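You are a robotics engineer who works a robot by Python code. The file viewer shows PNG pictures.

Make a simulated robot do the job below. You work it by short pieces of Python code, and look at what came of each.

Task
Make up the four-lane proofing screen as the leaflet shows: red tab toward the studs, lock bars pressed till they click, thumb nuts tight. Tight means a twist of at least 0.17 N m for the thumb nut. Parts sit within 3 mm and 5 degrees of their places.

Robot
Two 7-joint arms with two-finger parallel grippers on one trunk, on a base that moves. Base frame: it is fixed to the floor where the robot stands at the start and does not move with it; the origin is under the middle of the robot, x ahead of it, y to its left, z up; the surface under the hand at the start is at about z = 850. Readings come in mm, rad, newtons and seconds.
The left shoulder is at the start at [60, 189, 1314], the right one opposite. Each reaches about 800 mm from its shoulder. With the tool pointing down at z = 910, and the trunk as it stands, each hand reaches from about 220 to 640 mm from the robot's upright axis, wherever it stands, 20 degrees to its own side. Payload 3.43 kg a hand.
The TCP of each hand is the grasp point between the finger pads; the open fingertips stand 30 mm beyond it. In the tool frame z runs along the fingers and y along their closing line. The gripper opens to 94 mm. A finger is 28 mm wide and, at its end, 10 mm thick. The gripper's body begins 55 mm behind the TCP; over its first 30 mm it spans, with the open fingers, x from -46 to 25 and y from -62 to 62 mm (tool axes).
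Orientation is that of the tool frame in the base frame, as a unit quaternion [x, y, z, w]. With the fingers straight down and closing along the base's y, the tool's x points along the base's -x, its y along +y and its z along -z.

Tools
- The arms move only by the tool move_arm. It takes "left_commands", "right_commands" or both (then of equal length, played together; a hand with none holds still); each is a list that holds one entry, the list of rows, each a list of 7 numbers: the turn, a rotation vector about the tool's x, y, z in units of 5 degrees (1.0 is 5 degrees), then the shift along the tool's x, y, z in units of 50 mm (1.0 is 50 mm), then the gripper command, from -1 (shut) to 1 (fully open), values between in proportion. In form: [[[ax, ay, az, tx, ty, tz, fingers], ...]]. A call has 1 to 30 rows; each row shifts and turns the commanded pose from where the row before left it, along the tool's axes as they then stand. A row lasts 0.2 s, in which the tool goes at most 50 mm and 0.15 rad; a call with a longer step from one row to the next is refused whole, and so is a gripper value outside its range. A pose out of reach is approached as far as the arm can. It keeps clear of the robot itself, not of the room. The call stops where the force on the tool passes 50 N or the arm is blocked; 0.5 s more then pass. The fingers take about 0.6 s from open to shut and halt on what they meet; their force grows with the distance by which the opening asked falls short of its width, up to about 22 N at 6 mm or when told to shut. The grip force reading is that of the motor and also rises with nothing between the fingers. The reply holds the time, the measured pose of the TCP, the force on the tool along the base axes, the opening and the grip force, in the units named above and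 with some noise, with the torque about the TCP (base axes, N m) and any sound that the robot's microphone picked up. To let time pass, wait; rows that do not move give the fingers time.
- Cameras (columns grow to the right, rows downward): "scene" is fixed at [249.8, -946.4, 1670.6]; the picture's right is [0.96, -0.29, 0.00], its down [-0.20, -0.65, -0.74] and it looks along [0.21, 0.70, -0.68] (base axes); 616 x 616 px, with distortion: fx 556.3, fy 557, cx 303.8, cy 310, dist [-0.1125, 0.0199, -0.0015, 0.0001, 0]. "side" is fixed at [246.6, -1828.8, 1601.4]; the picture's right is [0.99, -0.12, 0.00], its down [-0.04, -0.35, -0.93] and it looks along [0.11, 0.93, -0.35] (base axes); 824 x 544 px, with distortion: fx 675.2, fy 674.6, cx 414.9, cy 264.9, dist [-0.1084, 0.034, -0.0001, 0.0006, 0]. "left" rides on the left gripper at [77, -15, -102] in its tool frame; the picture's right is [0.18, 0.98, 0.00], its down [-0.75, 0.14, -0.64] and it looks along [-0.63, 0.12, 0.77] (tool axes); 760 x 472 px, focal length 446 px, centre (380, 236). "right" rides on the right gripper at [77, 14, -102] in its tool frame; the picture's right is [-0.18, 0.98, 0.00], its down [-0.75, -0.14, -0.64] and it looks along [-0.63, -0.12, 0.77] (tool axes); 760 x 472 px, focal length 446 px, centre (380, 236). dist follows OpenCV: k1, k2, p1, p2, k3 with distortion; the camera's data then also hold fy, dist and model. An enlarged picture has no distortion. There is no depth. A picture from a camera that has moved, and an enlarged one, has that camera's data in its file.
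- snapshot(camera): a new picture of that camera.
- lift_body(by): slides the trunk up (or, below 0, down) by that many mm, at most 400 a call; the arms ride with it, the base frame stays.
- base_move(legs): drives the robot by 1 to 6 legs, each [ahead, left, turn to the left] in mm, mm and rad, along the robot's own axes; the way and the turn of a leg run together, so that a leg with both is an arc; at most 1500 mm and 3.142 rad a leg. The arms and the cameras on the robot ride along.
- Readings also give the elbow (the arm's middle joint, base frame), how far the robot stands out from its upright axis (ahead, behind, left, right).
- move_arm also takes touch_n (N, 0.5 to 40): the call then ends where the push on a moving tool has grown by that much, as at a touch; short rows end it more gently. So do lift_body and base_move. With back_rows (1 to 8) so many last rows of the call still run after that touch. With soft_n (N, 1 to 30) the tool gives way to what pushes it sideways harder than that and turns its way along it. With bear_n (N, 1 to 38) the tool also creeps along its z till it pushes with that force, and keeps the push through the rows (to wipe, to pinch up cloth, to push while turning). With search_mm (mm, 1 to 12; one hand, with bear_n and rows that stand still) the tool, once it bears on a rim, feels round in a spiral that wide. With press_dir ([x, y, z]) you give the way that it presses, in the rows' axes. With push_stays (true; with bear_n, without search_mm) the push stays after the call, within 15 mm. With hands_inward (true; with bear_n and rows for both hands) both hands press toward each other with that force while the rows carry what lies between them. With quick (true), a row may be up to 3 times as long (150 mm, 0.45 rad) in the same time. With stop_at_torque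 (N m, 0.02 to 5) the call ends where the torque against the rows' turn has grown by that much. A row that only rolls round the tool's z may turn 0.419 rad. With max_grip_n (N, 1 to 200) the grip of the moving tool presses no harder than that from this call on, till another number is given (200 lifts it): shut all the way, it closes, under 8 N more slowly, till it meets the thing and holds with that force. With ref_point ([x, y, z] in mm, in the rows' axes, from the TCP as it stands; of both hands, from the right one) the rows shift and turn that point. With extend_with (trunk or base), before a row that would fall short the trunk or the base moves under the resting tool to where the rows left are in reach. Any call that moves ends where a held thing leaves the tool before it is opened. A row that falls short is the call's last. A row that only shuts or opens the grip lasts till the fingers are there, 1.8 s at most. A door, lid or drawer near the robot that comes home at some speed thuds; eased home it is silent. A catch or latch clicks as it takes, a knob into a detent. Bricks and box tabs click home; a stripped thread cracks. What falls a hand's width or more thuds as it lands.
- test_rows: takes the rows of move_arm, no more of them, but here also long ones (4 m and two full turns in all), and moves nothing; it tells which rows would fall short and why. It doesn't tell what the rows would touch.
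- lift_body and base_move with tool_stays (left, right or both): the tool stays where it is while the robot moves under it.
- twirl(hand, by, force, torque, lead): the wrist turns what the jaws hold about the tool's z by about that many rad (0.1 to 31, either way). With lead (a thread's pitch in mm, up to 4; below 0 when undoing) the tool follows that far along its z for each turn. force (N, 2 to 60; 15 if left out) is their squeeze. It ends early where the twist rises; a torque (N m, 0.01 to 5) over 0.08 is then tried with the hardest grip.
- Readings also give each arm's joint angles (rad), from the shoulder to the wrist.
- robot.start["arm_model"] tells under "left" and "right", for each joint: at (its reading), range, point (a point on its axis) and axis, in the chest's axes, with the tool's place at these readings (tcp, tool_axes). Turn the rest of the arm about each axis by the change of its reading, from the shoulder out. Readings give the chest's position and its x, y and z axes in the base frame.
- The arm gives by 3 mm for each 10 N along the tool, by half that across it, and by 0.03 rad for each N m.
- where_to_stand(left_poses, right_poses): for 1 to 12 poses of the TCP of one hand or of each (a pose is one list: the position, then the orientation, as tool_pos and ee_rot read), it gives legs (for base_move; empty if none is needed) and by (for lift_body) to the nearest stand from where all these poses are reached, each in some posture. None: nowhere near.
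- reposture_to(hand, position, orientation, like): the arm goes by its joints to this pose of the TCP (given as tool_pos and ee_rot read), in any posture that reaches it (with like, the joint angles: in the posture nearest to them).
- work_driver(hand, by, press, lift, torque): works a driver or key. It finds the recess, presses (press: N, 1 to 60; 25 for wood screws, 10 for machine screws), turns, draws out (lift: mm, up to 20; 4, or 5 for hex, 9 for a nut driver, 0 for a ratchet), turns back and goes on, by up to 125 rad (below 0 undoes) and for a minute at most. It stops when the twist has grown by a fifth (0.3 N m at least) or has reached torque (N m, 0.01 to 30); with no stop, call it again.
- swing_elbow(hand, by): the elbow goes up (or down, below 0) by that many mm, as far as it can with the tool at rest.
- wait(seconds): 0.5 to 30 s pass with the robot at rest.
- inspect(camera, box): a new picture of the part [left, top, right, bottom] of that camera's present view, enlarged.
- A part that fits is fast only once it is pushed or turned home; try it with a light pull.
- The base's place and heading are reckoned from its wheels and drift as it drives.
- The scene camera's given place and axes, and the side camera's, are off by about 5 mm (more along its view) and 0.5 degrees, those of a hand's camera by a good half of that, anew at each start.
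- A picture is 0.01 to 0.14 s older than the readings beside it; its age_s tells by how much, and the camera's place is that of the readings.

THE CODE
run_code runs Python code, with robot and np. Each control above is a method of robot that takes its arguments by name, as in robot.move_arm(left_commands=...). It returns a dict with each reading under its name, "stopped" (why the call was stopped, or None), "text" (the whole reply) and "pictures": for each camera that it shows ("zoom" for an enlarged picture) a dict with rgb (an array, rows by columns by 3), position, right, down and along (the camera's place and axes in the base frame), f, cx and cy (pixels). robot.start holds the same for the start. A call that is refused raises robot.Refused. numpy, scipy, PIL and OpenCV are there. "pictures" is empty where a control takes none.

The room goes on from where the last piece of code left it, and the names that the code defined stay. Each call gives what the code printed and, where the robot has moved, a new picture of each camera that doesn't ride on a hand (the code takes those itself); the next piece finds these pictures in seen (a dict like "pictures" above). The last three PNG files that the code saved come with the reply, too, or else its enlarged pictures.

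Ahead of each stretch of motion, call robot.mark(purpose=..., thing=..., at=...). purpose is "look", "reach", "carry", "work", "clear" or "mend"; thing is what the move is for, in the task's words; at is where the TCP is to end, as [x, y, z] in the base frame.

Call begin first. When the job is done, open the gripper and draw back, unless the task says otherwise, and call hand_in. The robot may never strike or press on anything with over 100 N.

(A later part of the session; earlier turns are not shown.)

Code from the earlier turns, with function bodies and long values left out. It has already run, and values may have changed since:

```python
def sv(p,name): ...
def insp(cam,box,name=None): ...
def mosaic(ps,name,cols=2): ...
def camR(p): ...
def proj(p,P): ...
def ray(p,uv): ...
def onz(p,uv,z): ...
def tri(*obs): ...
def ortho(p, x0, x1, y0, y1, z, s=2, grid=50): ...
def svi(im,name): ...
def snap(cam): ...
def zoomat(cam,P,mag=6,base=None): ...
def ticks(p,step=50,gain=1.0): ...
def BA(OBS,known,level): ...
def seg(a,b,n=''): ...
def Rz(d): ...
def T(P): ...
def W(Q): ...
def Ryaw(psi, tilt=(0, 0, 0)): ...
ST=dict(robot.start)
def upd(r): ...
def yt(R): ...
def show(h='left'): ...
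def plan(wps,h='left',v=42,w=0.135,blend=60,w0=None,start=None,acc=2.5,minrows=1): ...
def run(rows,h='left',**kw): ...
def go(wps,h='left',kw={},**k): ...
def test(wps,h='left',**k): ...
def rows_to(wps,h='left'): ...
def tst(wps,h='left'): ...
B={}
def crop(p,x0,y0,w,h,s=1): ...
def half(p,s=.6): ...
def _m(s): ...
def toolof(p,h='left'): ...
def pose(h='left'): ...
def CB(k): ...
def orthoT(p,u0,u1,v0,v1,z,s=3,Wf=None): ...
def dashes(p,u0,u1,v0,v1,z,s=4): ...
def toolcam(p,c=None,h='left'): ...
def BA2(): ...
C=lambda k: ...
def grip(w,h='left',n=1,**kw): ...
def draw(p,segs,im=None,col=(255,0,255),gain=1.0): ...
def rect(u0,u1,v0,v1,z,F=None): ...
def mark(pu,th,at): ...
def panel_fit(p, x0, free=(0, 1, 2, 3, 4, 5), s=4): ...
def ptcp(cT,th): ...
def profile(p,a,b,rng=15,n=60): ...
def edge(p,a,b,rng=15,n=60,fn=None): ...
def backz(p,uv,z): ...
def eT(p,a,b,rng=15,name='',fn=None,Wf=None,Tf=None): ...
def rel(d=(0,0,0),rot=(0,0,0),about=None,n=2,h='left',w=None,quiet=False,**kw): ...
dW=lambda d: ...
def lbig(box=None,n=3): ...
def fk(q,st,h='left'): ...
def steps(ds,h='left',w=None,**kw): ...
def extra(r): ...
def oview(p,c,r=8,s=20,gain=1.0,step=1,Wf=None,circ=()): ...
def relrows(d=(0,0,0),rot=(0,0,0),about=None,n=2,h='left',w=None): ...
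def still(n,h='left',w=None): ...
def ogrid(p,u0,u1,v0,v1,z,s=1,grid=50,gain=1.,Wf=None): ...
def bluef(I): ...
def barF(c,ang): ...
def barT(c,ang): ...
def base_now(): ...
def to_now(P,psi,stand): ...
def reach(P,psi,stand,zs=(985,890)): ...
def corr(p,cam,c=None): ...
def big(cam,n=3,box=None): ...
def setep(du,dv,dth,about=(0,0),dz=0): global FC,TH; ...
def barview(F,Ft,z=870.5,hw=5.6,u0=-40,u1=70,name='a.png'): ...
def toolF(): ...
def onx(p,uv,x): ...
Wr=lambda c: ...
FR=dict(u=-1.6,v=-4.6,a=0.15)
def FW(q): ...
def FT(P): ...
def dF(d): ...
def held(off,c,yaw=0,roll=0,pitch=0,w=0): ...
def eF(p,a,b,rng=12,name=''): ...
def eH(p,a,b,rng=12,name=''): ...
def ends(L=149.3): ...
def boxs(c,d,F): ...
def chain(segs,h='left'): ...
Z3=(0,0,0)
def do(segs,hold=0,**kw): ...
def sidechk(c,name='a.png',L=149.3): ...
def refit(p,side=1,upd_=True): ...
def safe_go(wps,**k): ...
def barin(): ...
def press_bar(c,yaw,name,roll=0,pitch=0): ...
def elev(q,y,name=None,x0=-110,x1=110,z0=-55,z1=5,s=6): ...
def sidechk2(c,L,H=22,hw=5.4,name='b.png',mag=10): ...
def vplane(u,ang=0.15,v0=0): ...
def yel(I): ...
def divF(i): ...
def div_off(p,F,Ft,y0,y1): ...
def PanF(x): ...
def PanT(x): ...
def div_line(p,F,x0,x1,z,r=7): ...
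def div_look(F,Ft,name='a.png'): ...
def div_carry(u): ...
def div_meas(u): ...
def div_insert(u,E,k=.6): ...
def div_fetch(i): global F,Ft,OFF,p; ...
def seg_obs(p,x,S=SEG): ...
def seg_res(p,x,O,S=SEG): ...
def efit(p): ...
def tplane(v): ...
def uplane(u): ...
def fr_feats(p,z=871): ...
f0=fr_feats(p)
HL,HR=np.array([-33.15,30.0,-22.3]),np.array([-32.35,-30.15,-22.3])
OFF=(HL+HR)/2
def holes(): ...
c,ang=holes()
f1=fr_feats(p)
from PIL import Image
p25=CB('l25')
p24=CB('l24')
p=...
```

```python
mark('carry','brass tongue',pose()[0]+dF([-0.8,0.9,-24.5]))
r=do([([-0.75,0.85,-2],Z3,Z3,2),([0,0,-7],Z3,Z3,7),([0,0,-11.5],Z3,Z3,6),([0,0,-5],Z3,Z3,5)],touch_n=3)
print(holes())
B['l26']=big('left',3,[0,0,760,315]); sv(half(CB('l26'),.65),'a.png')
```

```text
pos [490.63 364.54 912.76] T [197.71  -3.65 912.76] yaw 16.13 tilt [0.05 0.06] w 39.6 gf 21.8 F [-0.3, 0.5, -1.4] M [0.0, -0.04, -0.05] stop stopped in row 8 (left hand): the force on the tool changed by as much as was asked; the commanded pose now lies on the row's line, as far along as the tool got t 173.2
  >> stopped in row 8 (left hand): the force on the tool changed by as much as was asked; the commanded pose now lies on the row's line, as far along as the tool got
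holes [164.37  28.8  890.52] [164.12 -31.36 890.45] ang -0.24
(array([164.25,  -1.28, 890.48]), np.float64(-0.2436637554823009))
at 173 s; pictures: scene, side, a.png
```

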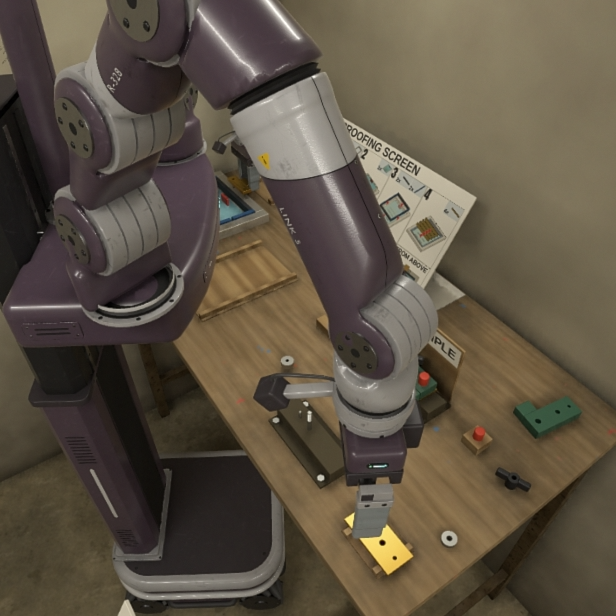

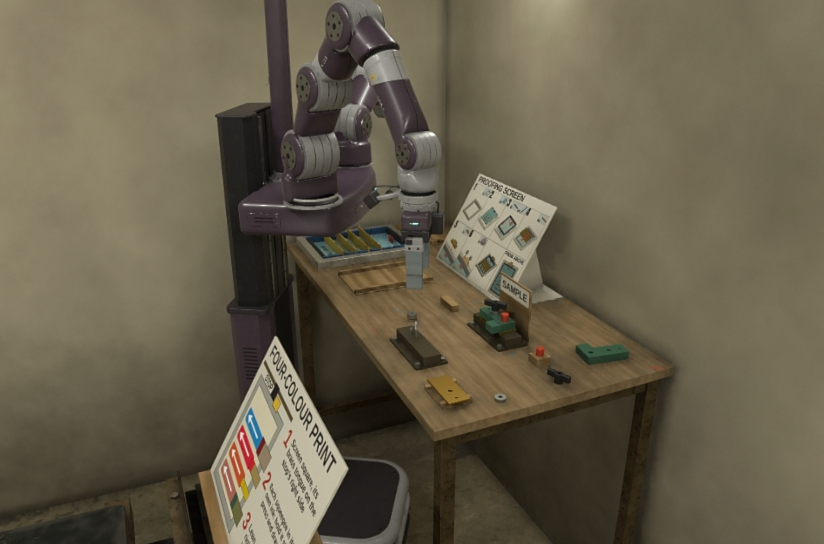

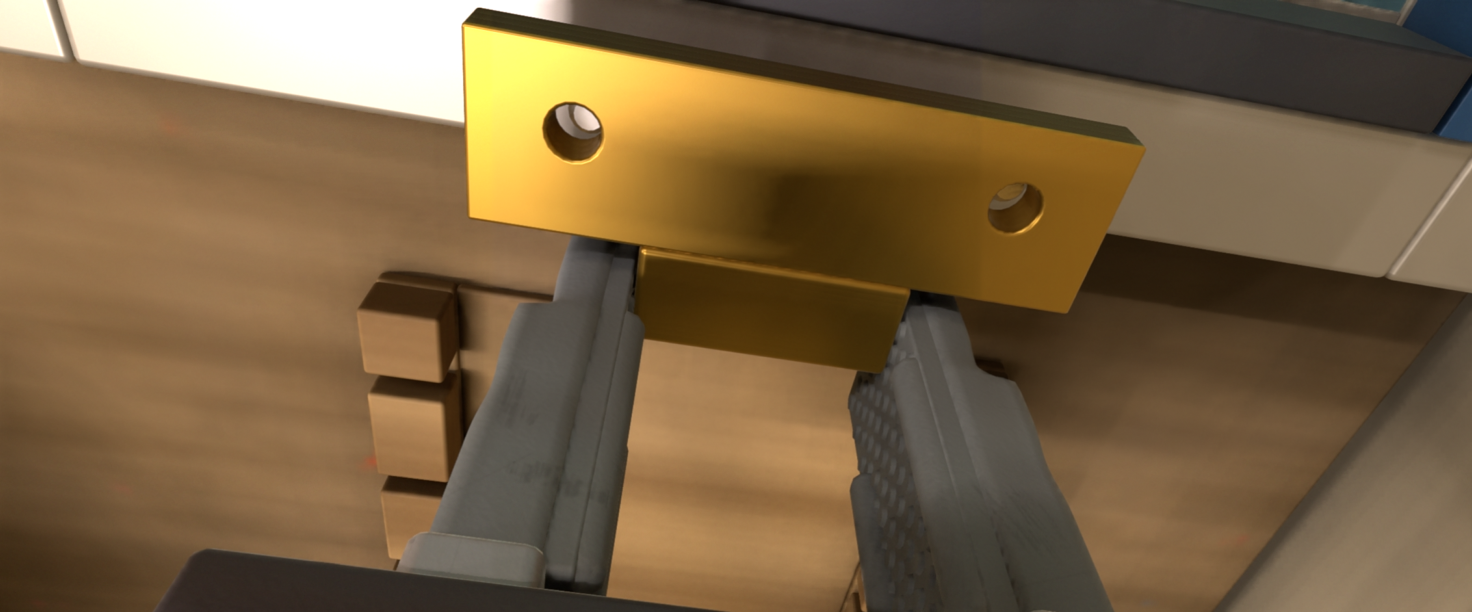

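```python
Hf,Ht=toolF()
zl=corr(zoomat('left',Hf(HL+[0,0,4]),8),'left'); zr=corr(zoomat('left',Hf(HR+[0,0,4]),8),'left')
a,b=FT(Hf(HL)),FT(Hf(HR))
ims=[]
for p,c in((zl,a),(zr,b)):
    for dz in (0,1.5,8):
        ims.append(oview(p,c+[0,0,dz],8,28,1.,1,FW,circ=(2,3.6)))
mosaic(ims,'a.png',3); mosaic([zl,zr],'b.png',2)
p=CB('l26'); z=872
for k,a_,b_,rr in (('seamL',[156,109.6,z],[172,109.6,z],18),('farL',[176.5,72,z],[176.5,105,z],24),('farR',[176,-100,z],[176,-62,z],24)): eF(p,a_,b_,rr,k)
```

```text
seamL n 57 at u=164.7 v=110.42 ang 0.07 sd 0.01
farL n 60 at v=88.4 u=176.21 ang 0.07 sd 0.01
farR n 60 at v=-80.8 u=175.49 ang 0.05 sd 0.00
at 173 s; pictures: a.png, b.png
```

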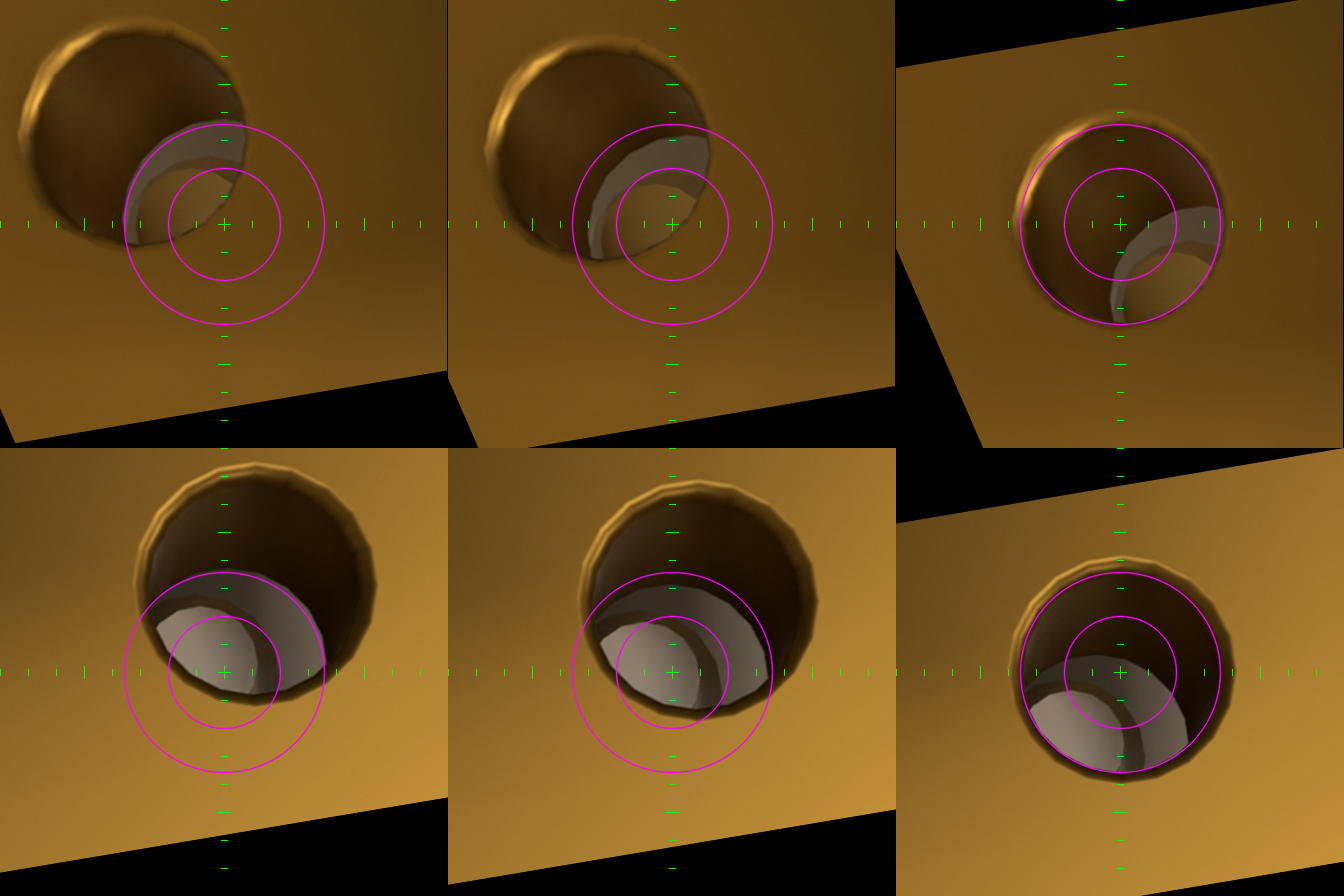

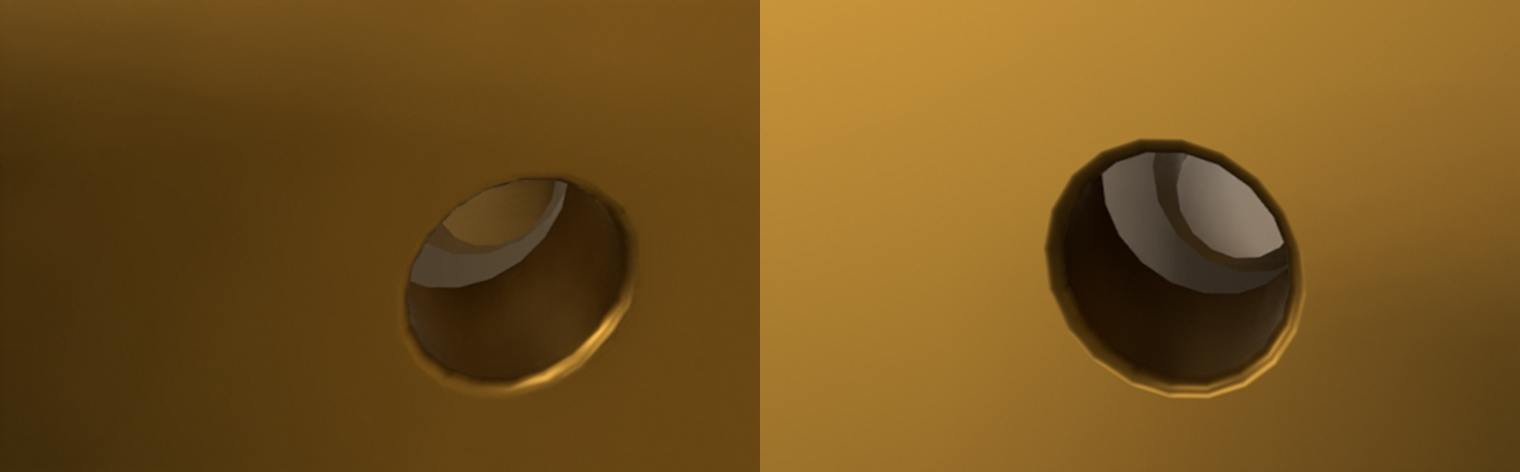

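```python
r=do([([0,0.8,0],Z3,Z3,1),([0,0,-4],Z3,Z3,4),([0,0,-11],Z3,Z3,6),([0,0,-6],Z3,Z3,6)],touch_n=4)
print(holes())
B['l27']=big('left',3,[0,0,760,315]); sv(half(CB('l27'),.65),'a.png')
```

```text
pos [489.47 364.29 894.3 ] T [196.54  -3.55 894.3 ] yaw 16.26 tilt [-0.01 -0.01] w 39.6 gf 21.9 F [0.0, -0.4, -3.2] M [0.0, -0.02, 0.03] stop stopped in row 17 (left hand): the force on the tool changed by as much as was asked; the commanded pose now lies on the row's line, as far along as the tool got t 177.3
  >> stopped in row 17 (left hand): the force on the tool changed by as much as was asked; the commanded pose now lies on the row's line, as far along as the tool got
holes [163.15  28.8  872.  ] [163.02 -31.35 872.01] ang -0.12
(array([163.09,  -1.28, 872.  ]), np.float64(-0.12166148008772266))
at 177 s; pictures: scene, side, a.png
```

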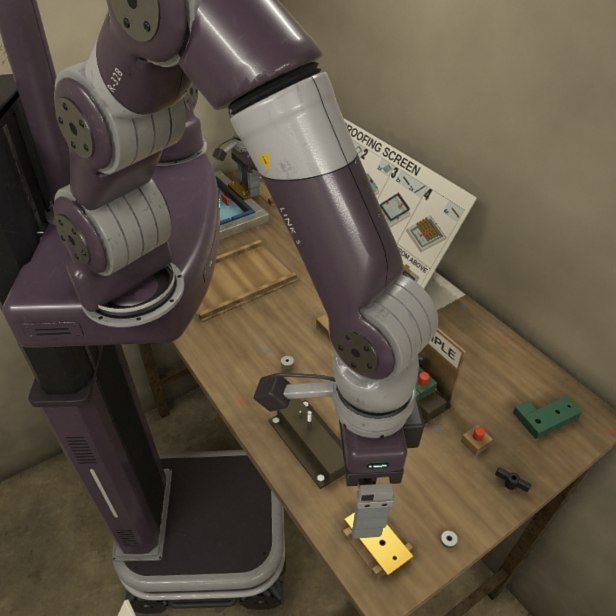

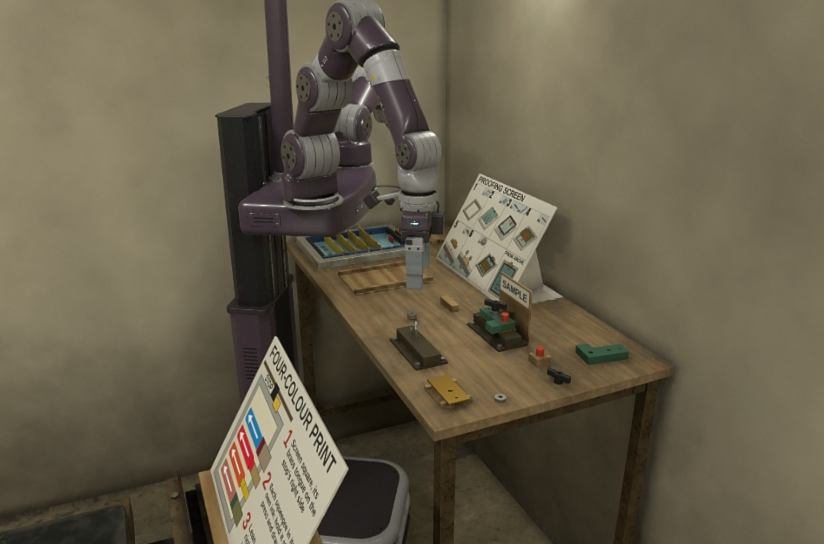

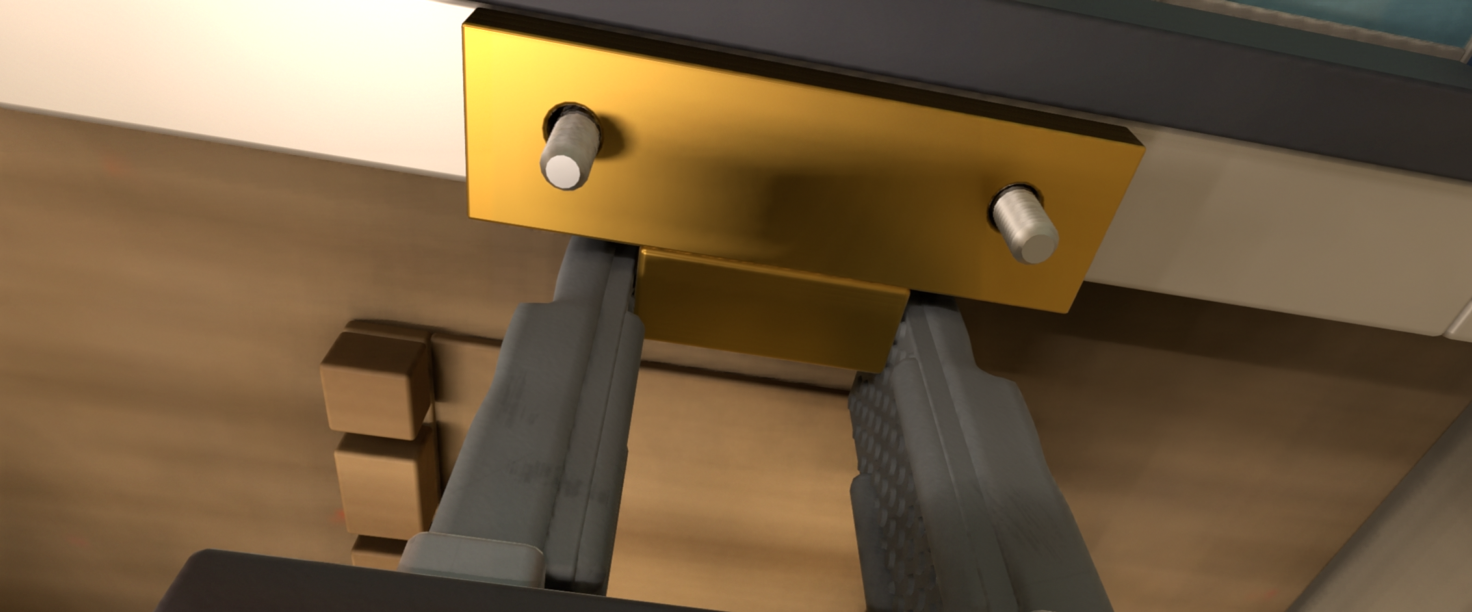

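```python
Hf,Ht=toolF()
zl=corr(zoomat('left',Hf(HL+[0,0,14]),7),'left'); zr=corr(zoomat('left',Hf(HR+[0,0,14]),7),'left')
a,b=FT(Hf(HL)),FT(Hf(HR))
ims=[]
for p,c in((zl,a),(zr,b)):
    for dz in (8,19,20):
        ims.append(oview(p,c+[0,0,dz],8,28,1.,1,FW,circ=(2.2,3)))
mosaic(ims,'a.png',3)
p=CB('l27')
for z in (871,872):
  for k,a_,b_,rr in (('seamL',[168,109.6,z],[174,109.6,z],18),('farL',[175.5,62,z],[175.5,105,z],24),('farR',[175,-100,z],[175,-62,z],24)): eF(p,a_,b_,rr,k)
```

```text
seamL n 27 at u=173.1 v=110.65 ang 0.28 sd 0.01
farL n 60 at v=83.8 u=176.05 ang 0.15 sd 0.01
farR n 60 at v=-81.2 u=175.47 ang 0.13 sd 0.01
seamL n 18 at u=173.1 v=109.60 ang 0.12 sd 0.01
farL n 60 at v=83.5 u=175.59 ang 0.15 sd 0.01
farR n 60 at v=-81.0 u=175.02 ang 0.13 sd 0.01
at 177 s; pictures: a.png
```

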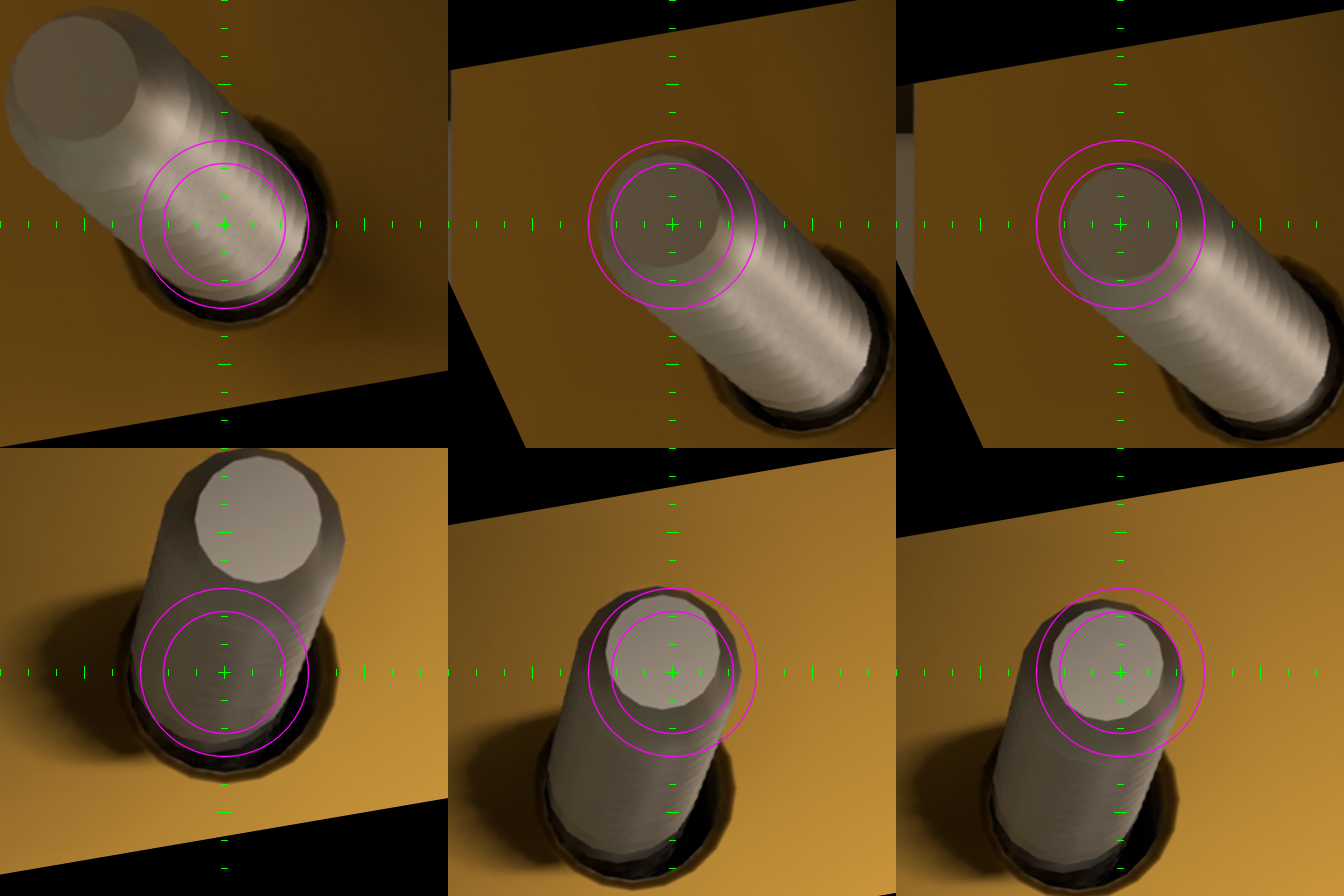

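```python
SL=np.array([163.6,29.15,891.2]); SR=np.array([163.7,-31.0,891.2])
print([k for k in ST.keys()])
print(ST.get('left_joints'))
print([ (j['range']) for j in robot.start['arm_model']['left']['joints']] if 'joints' in robot.start['arm_model']['left'] else robot.start['arm_model']['left'])
P=pose()[0]
wp=[(P+[0,0,70],16,52),(W([130,-290,975]),-5,52),(W([-44.7,-576.5,975]),-30,48),(W([-44.7,-576.5,915]),-30,48)]
test(wp)
```

```text
['stopped', 'text', 'clock', 'left_tool_pos', 'left_ee_rot', 'left_wrist_force', 'left_torque', 'left_width', 'left_gripper_force', 'left_joint angles', 'left_elbow', 'right_tool_pos', 'right_ee_rot', 'right_wrist_force', 'right_torque', 'right_width', 'right_gripper_force', 'right_joint angles', 'right_elbow', 'trunk travel left (down, up)', 'robot x, y, heading', 'stands out', 'chest position', 'chest axes', 'pictures', 'arm_model', "left joints allow a turn about the tool's z of", 'left_mean force', 'right_mean force', 'stopped in row 4 (left hand)', 'stopped in row 7 (left hand)', 'heard', 'stopped in row 9 (left hand)', 'stopped in row 10 (left hand)', 'stopped in row 5 (left hand)', 'stopped in row 8 (left hand)', 'stopped in row 17 (left hand)']
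None
{'at': [0.74857, 0.10804, 0.46024, 2.20295, -0.00017, 0.37036, -0.7484], 'range': [[-2.25147, 2.25147], [-0.31416, 2.70526], [-0.45379, 1.65806], [0.03491, 2.56563], [-2.86234, 2.86234], [-2.00713, 0.95993], [-3.00197, 3.00197]], 'point': [[59.0, 189.1, -99.6], [58.9, 189.1, 0.4], [71.4, 200.8, 158.3], [155.3, 278.8, 273.4], [202.0, 322.1, 205.3], [250.9, 367.4, 33.9], [251.0, 367.4, -36.1]], 'axis': [[-0.0008, 0.0002, 1.0], [-0.6805, 0.7327, -0.0007], [-0.6805, 0.7327, -0.0007], [-0.6805, 0.7327, -0.0007], [-0.266, -0.2462, 0.932], [-0.6805, 0.7328, -0.0006], [-0.0009, 0.0001, 1.0]], 'slides': [False, False, False, False, False, False, False], 'tcp': [251.1, 367.4, -171.1], 'tool_axes': [[-1.0, 0.0, -0.0009], [0.0, 1.0, -0.0001], [0.0009, -0.0001, -1.0]]}
20 every row is in reach
at 177 s; pictures: scene, side
```

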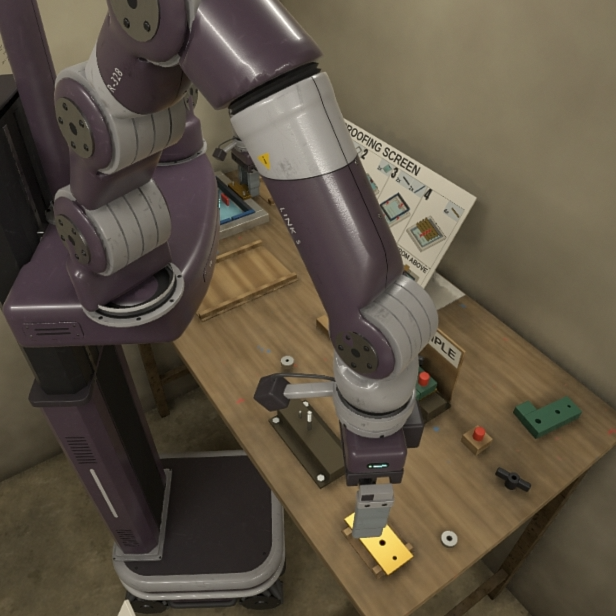

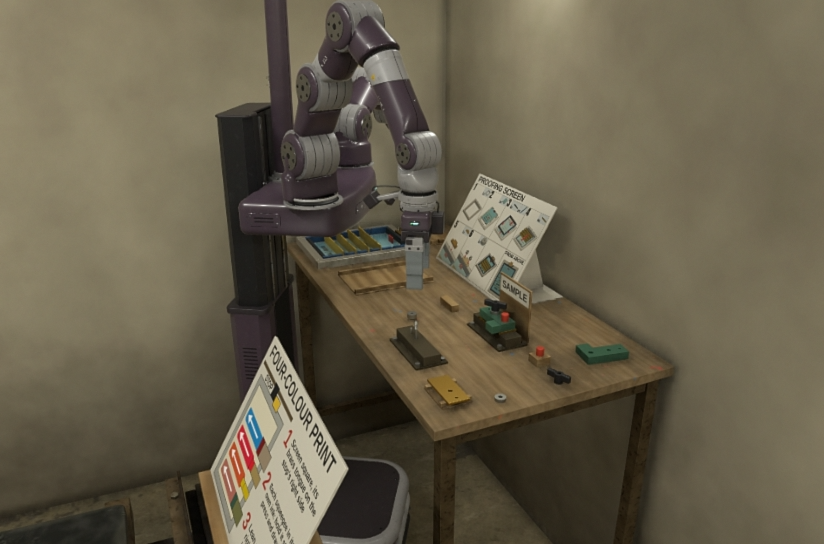

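```python
print(ST['left_joint angles'], ST["left joints allow a turn about the tool's z of"]); print('right',T(np.array(ST['right_tool_pos'])),ST['right_ee_rot'],T(np.array(ST['right_elbow'])),'left elbow',T(np.array(ST['left_elbow'])))
mark('clear','brass tongue',pose()[0]+[0,0,70])
r=grip(52); extra(r)
B['l28']=big('left',3,[0,0,760,315]); sv(half(CB('l28'),.65),'a.png')
zl=corr(zoomat('left',FW(SL-[0,0,6]),7),'left'); zr=corr(zoomat('left',FW(SR-[0,0,6]),7),'left')
ims=[]
for p,c in((zl,SL),(zr,SR)):
    for dz in (-12,0):
        ims.append(oview(p,c+[0,0,dz],8,24,1.,1,FW,circ=(2,3.6)))
mosaic(ims,'b.png',4)
```

```text
[1.306, 0.962, 0.934, 0.749, 0.0, 0.497, -0.785] [2.094, -3.665]
right [-199.94 -971.82 1165.7 ] [0.118, 0.993, 0.0, -0.001] [-249.67 -802.26 1574.8 ] left elbow [  82.05 -115.53 1324.1 ]
pos [489.54 364.78 894.58] T [196.75  -3.11 894.58] yaw 16.25 tilt [-0.01  0.01] w 51.5 gf 0.2 F [0.3, -0.2, 0.1] M [0.0, -0.03, -0.01] stop None t 177.8
  >> left_mean force: [0.3, -0.02, -0.77]
  >> right_mean force: [0.11, 0.01, -0.09]
at 178 s; pictures: scene, side, a.png, b.png
```

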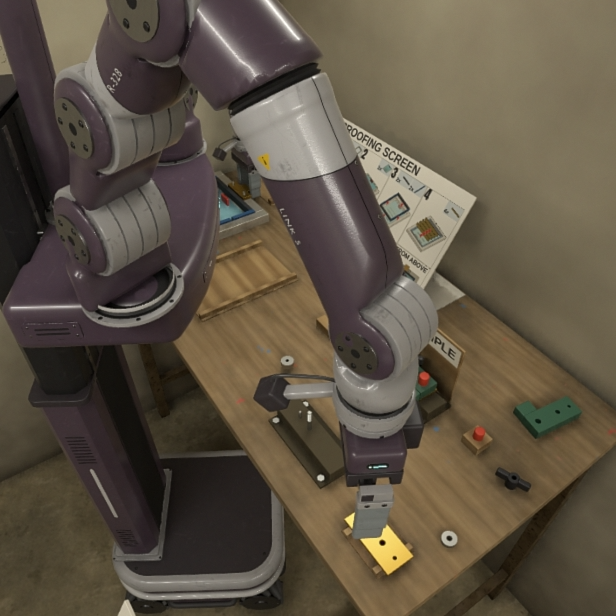

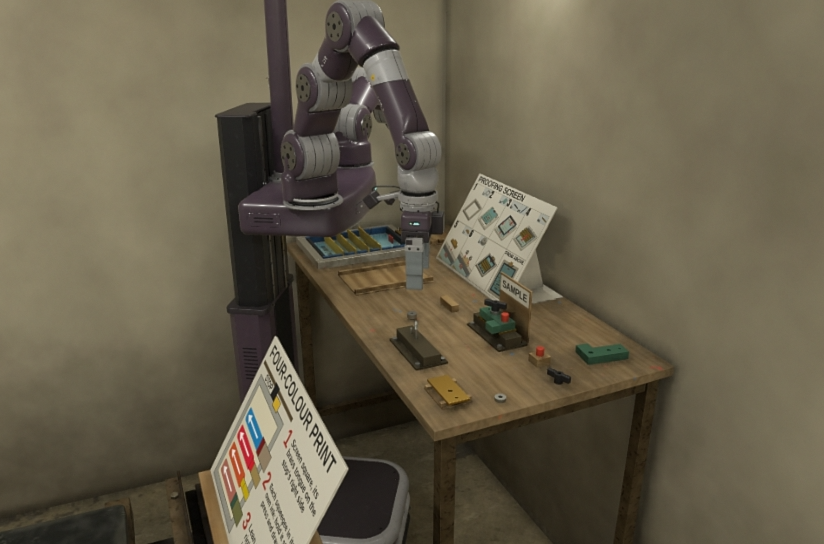

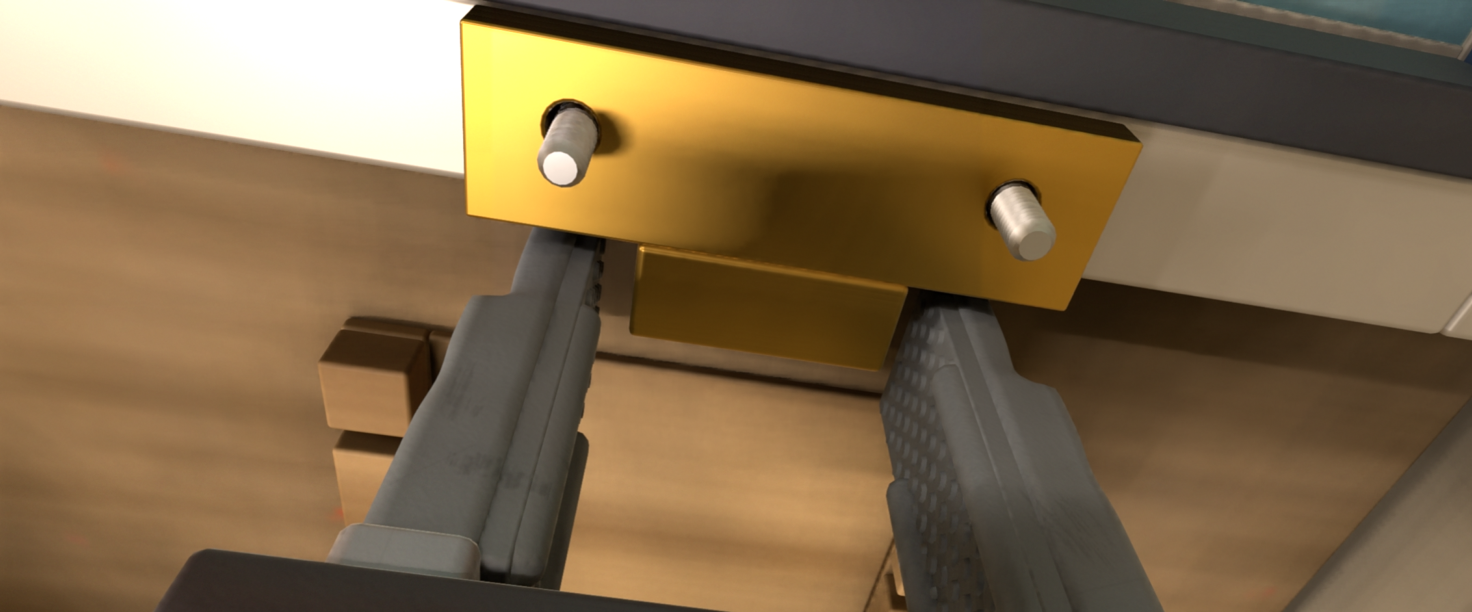

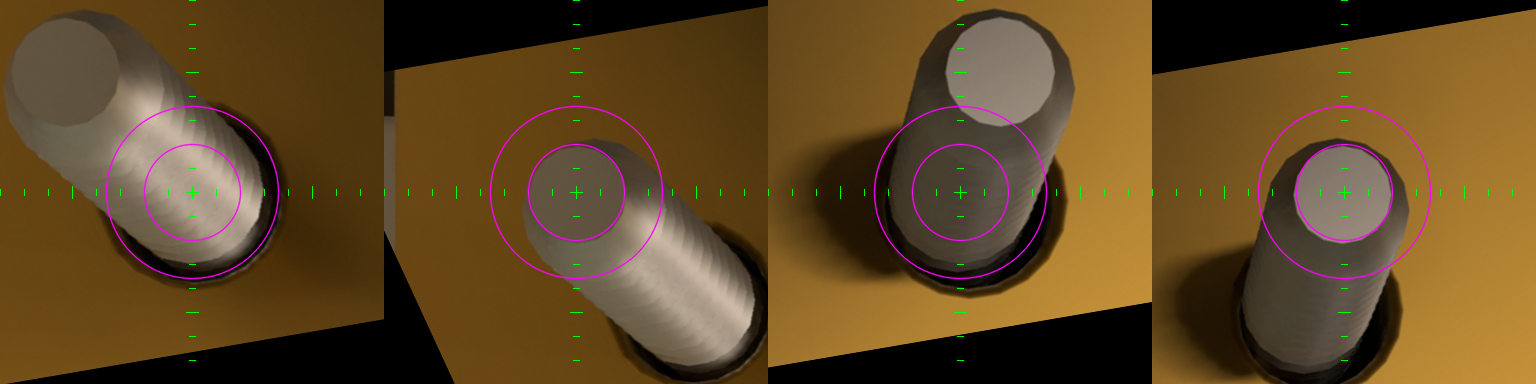

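```python
P=pose()[0]; N1=np.array([-44.7,-576.5,0.])
wp=[(P+[0,0,75],16,52),(W([130,-290,975]),16,50),(W(N1+[0,0,965]),16,46),(W(N1+[0,0,912]),16,46)]
rows,Q=plan(wp,blend=45); t=robot.test_rows(left_commands=[rows])['text']; print(len(rows),t); print(np.round(T(Q[:,:3])))
assert 'every row' in t
mark('reach','thumb nut',W(N1+[0,0,884]))
safe_go(wp,blend=45)
B['l29']=big('left',3); p=CB('l29'); sv(half(p,.55),'a.png')
z=corr(zoomat('left',W(N1+[0,0,858]),5),'left'); B['n1a']=z
mosaic([z,oview(z,N1+[0,0,863],16,14.7,1.,1,W,circ=(3,12.5))],'b.png',2)
```

```text
20 every row is in reach
[[ 197.   -3.  903.]
 [ 197.   -3.  928.]
 [ 193.  -19.  964.]
 [ 184.  -58.  971.]
 [ 175.  -98.  971.]
 [ 165. -139.  972.]
 [ 156. -179.  973.]
 [ 146. -220.  974.]
 [ 137. -260.  974.]
 [ 122. -299.  974.]
 [ 102. -335.  973.]
 [  81. -371.  972.]
 [  59. -406.  971.]
 [  38. -441.  970.]
 [  16. -477.  968.]
 [  -5. -512.  967.]
 [ -27. -548.  966.]
 [ -44. -576.  945.]
 [ -45. -576.  920.]
 [ -45. -576.  912.]]
pos [ 426.97 -253.17  915.08] T [ -43.26 -575.98  915.08] yaw 16.06 tilt [-0.24  0.06] w 45.6 gf 0.1 F [0.9, -0.2, -0.7] M [0.02, 0.03, -0.01] stop None t 183.0
  rows 20 err [1.23 0.92 3.08]
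at 183 s; pictures: scene, side, a.png, b.png
```

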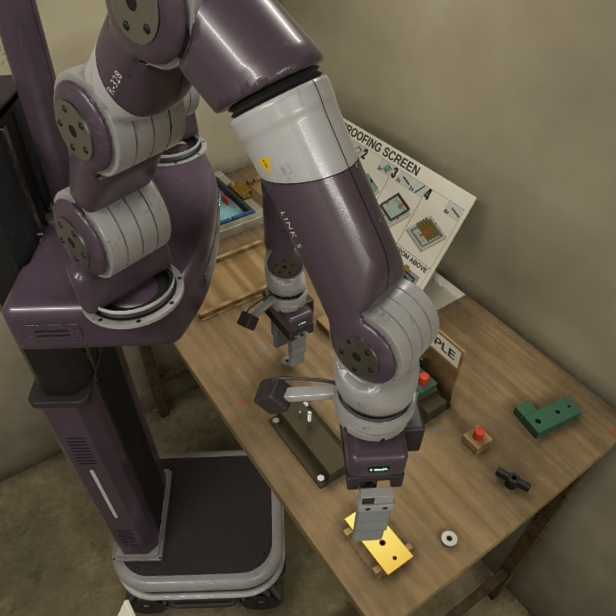

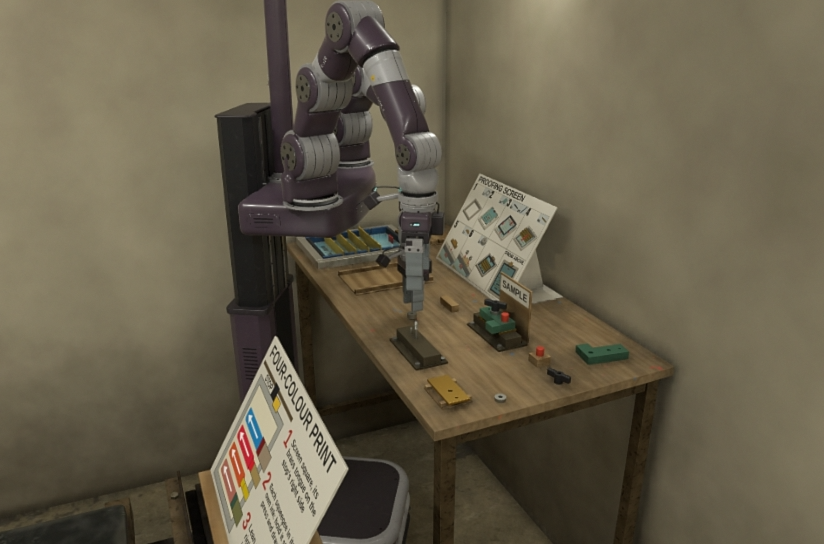

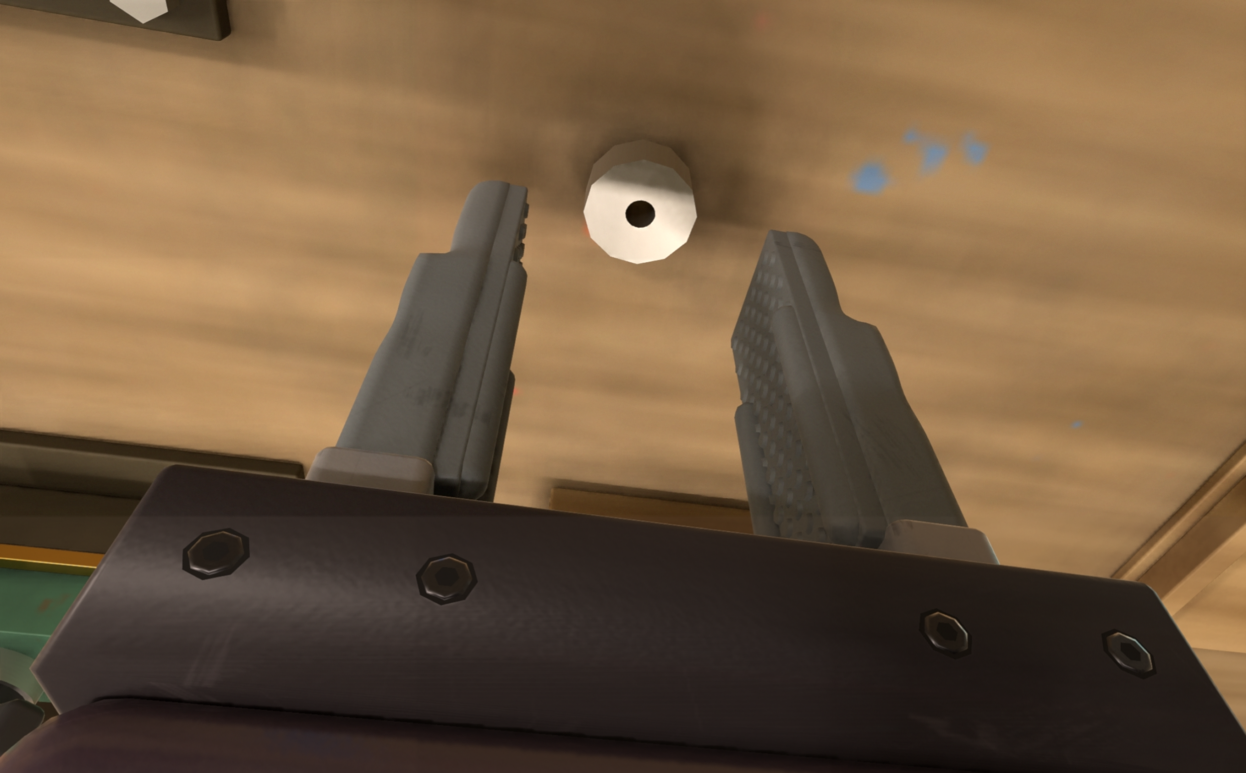

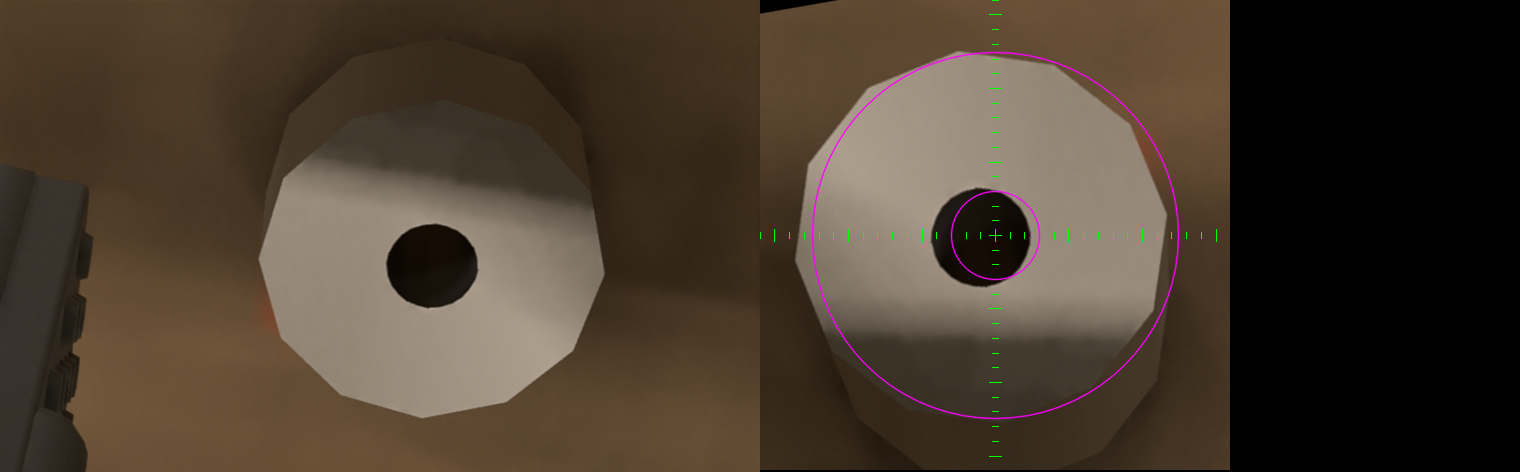

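```python
z=B['n1a']
top=np.array([(441,99),(532,127),(591,191),(605,274),(573,351),(507,402),(422,418),(341,395),(281,337),(259,259),(283,178),(353,119)],float)
bot=np.array([(442,39),(525,64),(580,125),(290,115),(353,57)],float); bi=[0,1,2,10,11]
def gon(Q):
    c=Q.mean(0); d=(Q-c); a=np.degrees(np.angle(np.exp(12j*np.arctan2(d[:,1],d[:,0])).mean()))/12; return c,np.hypot(d[:,0],d[:,1]).mean(),np.hypot(d[:,0],d[:,1]).std(),a
Hf,Ht=toolF()
for zz in (861,863,865,867):
    X=np.array([onz(z,uv,zz) for uv in top]); Q=T(X); c,r_,sd,a=gon(Q)
    hs=np.arange(5,20,.1); e=[np.linalg.norm(np.array([onz(z,uv,zz-h) for uv in bot])[:,:2]-X[bi,:2]) for h in hs]
    print(zz,c,'R %.2f AF %.2f sd %.2f ang %.2f'%(r_,2*r_*np.cos(np.pi/12),sd,a),'thick',hs[np.argmin(e)],'hand',Ht(X.mean(0)))
s1=corr(zoomat('scene',W(N1+[0,0,872]),10),'scene'); s2=corr(zoomat('side',W(N1+[0,0,872]),12),'side')
B['n1s']=s1; B['n1d']=s2
mosaic([ticks(s1),ticks(s2)],'a.png',2)
```

```text
861 [ -43.81 -575.24  861.  ] R 12.91 AF 24.94 sd 0.04 ang 7.08 thick 11.399999999999977 hand [ -0.45   0.93 -54.08]
863 [ -44.8  -575.44  863.  ] R 12.74 AF 24.61 sd 0.03 ang 7.08 thick 11.199999999999978 hand [ -1.43   0.71 -52.08]
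865 [ -45.78 -575.64  865.  ] R 12.57 AF 24.29 sd 0.03 ang 7.08 thick 11.099999999999978 hand [ -2.42   0.48 -50.08]
867 [ -46.76 -575.85  867.  ] R 12.40 AF 23.96 sd 0.03 ang 7.08 thick 10.899999999999979 hand [ -3.4    0.26 -48.08]
at 183 s; pictures: a.png
```

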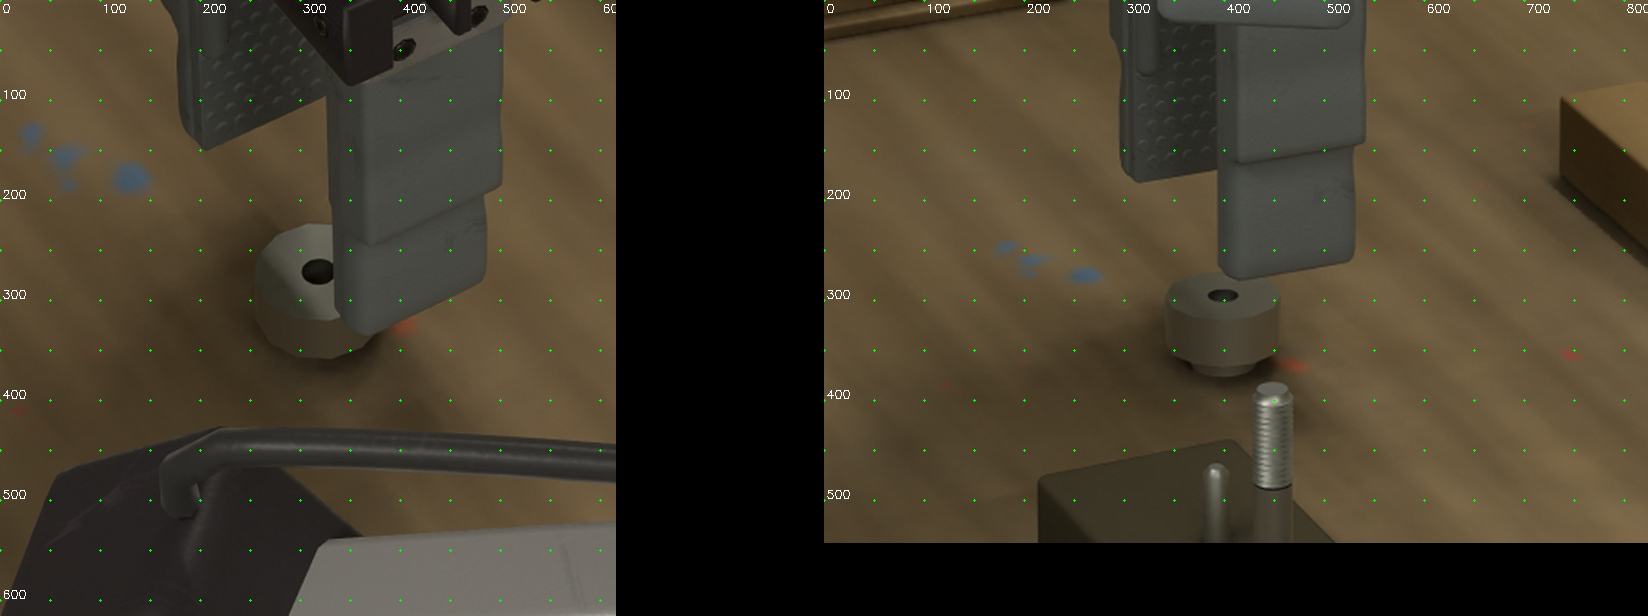

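```python
Hf,Ht=toolF(); G=Hf([-3.1,0.3,-28.5])
mark('reach','thumb nut',G)
r=go([(G,9.03,38)],v=6,acc=1.5,kw=dict(touch_n=4)); extra(r)
def nutpic(k,zc=-24):
    Hf,Ht=toolF(); z=corr(zoomat('left',Hf([0,0,zc]),4),'left'); B[k]=z; return z
z=nutpic('n1b'); Hf,Ht=toolF()
s2=corr(zoomat('side',W(N1+[0,0,872]),12),'side')
mosaic([ticks(z),ticks(s2)],'a.png',2)
mosaic([oview(z,np.array([0,0,zz]),16,14,1.,1,Hf,circ=(3.3,12.42)) for zz in(-18,-20,-22)],'b.png',3)
```

```text
pos [ 424.05 -254.81  885.76] T [ -46.54 -576.69  885.76] yaw 9.21 tilt [ 0.25 -0.03] w 39.9 gf 0.1 F [-0.3, -0.2, -0.2] M [0.02, 0.03, 0.03] stop None t 184.7
  rows 7 err [ 0.17 -0.95 -0.82]
at 185 s; pictures: scene, side, a.png, b.png
```

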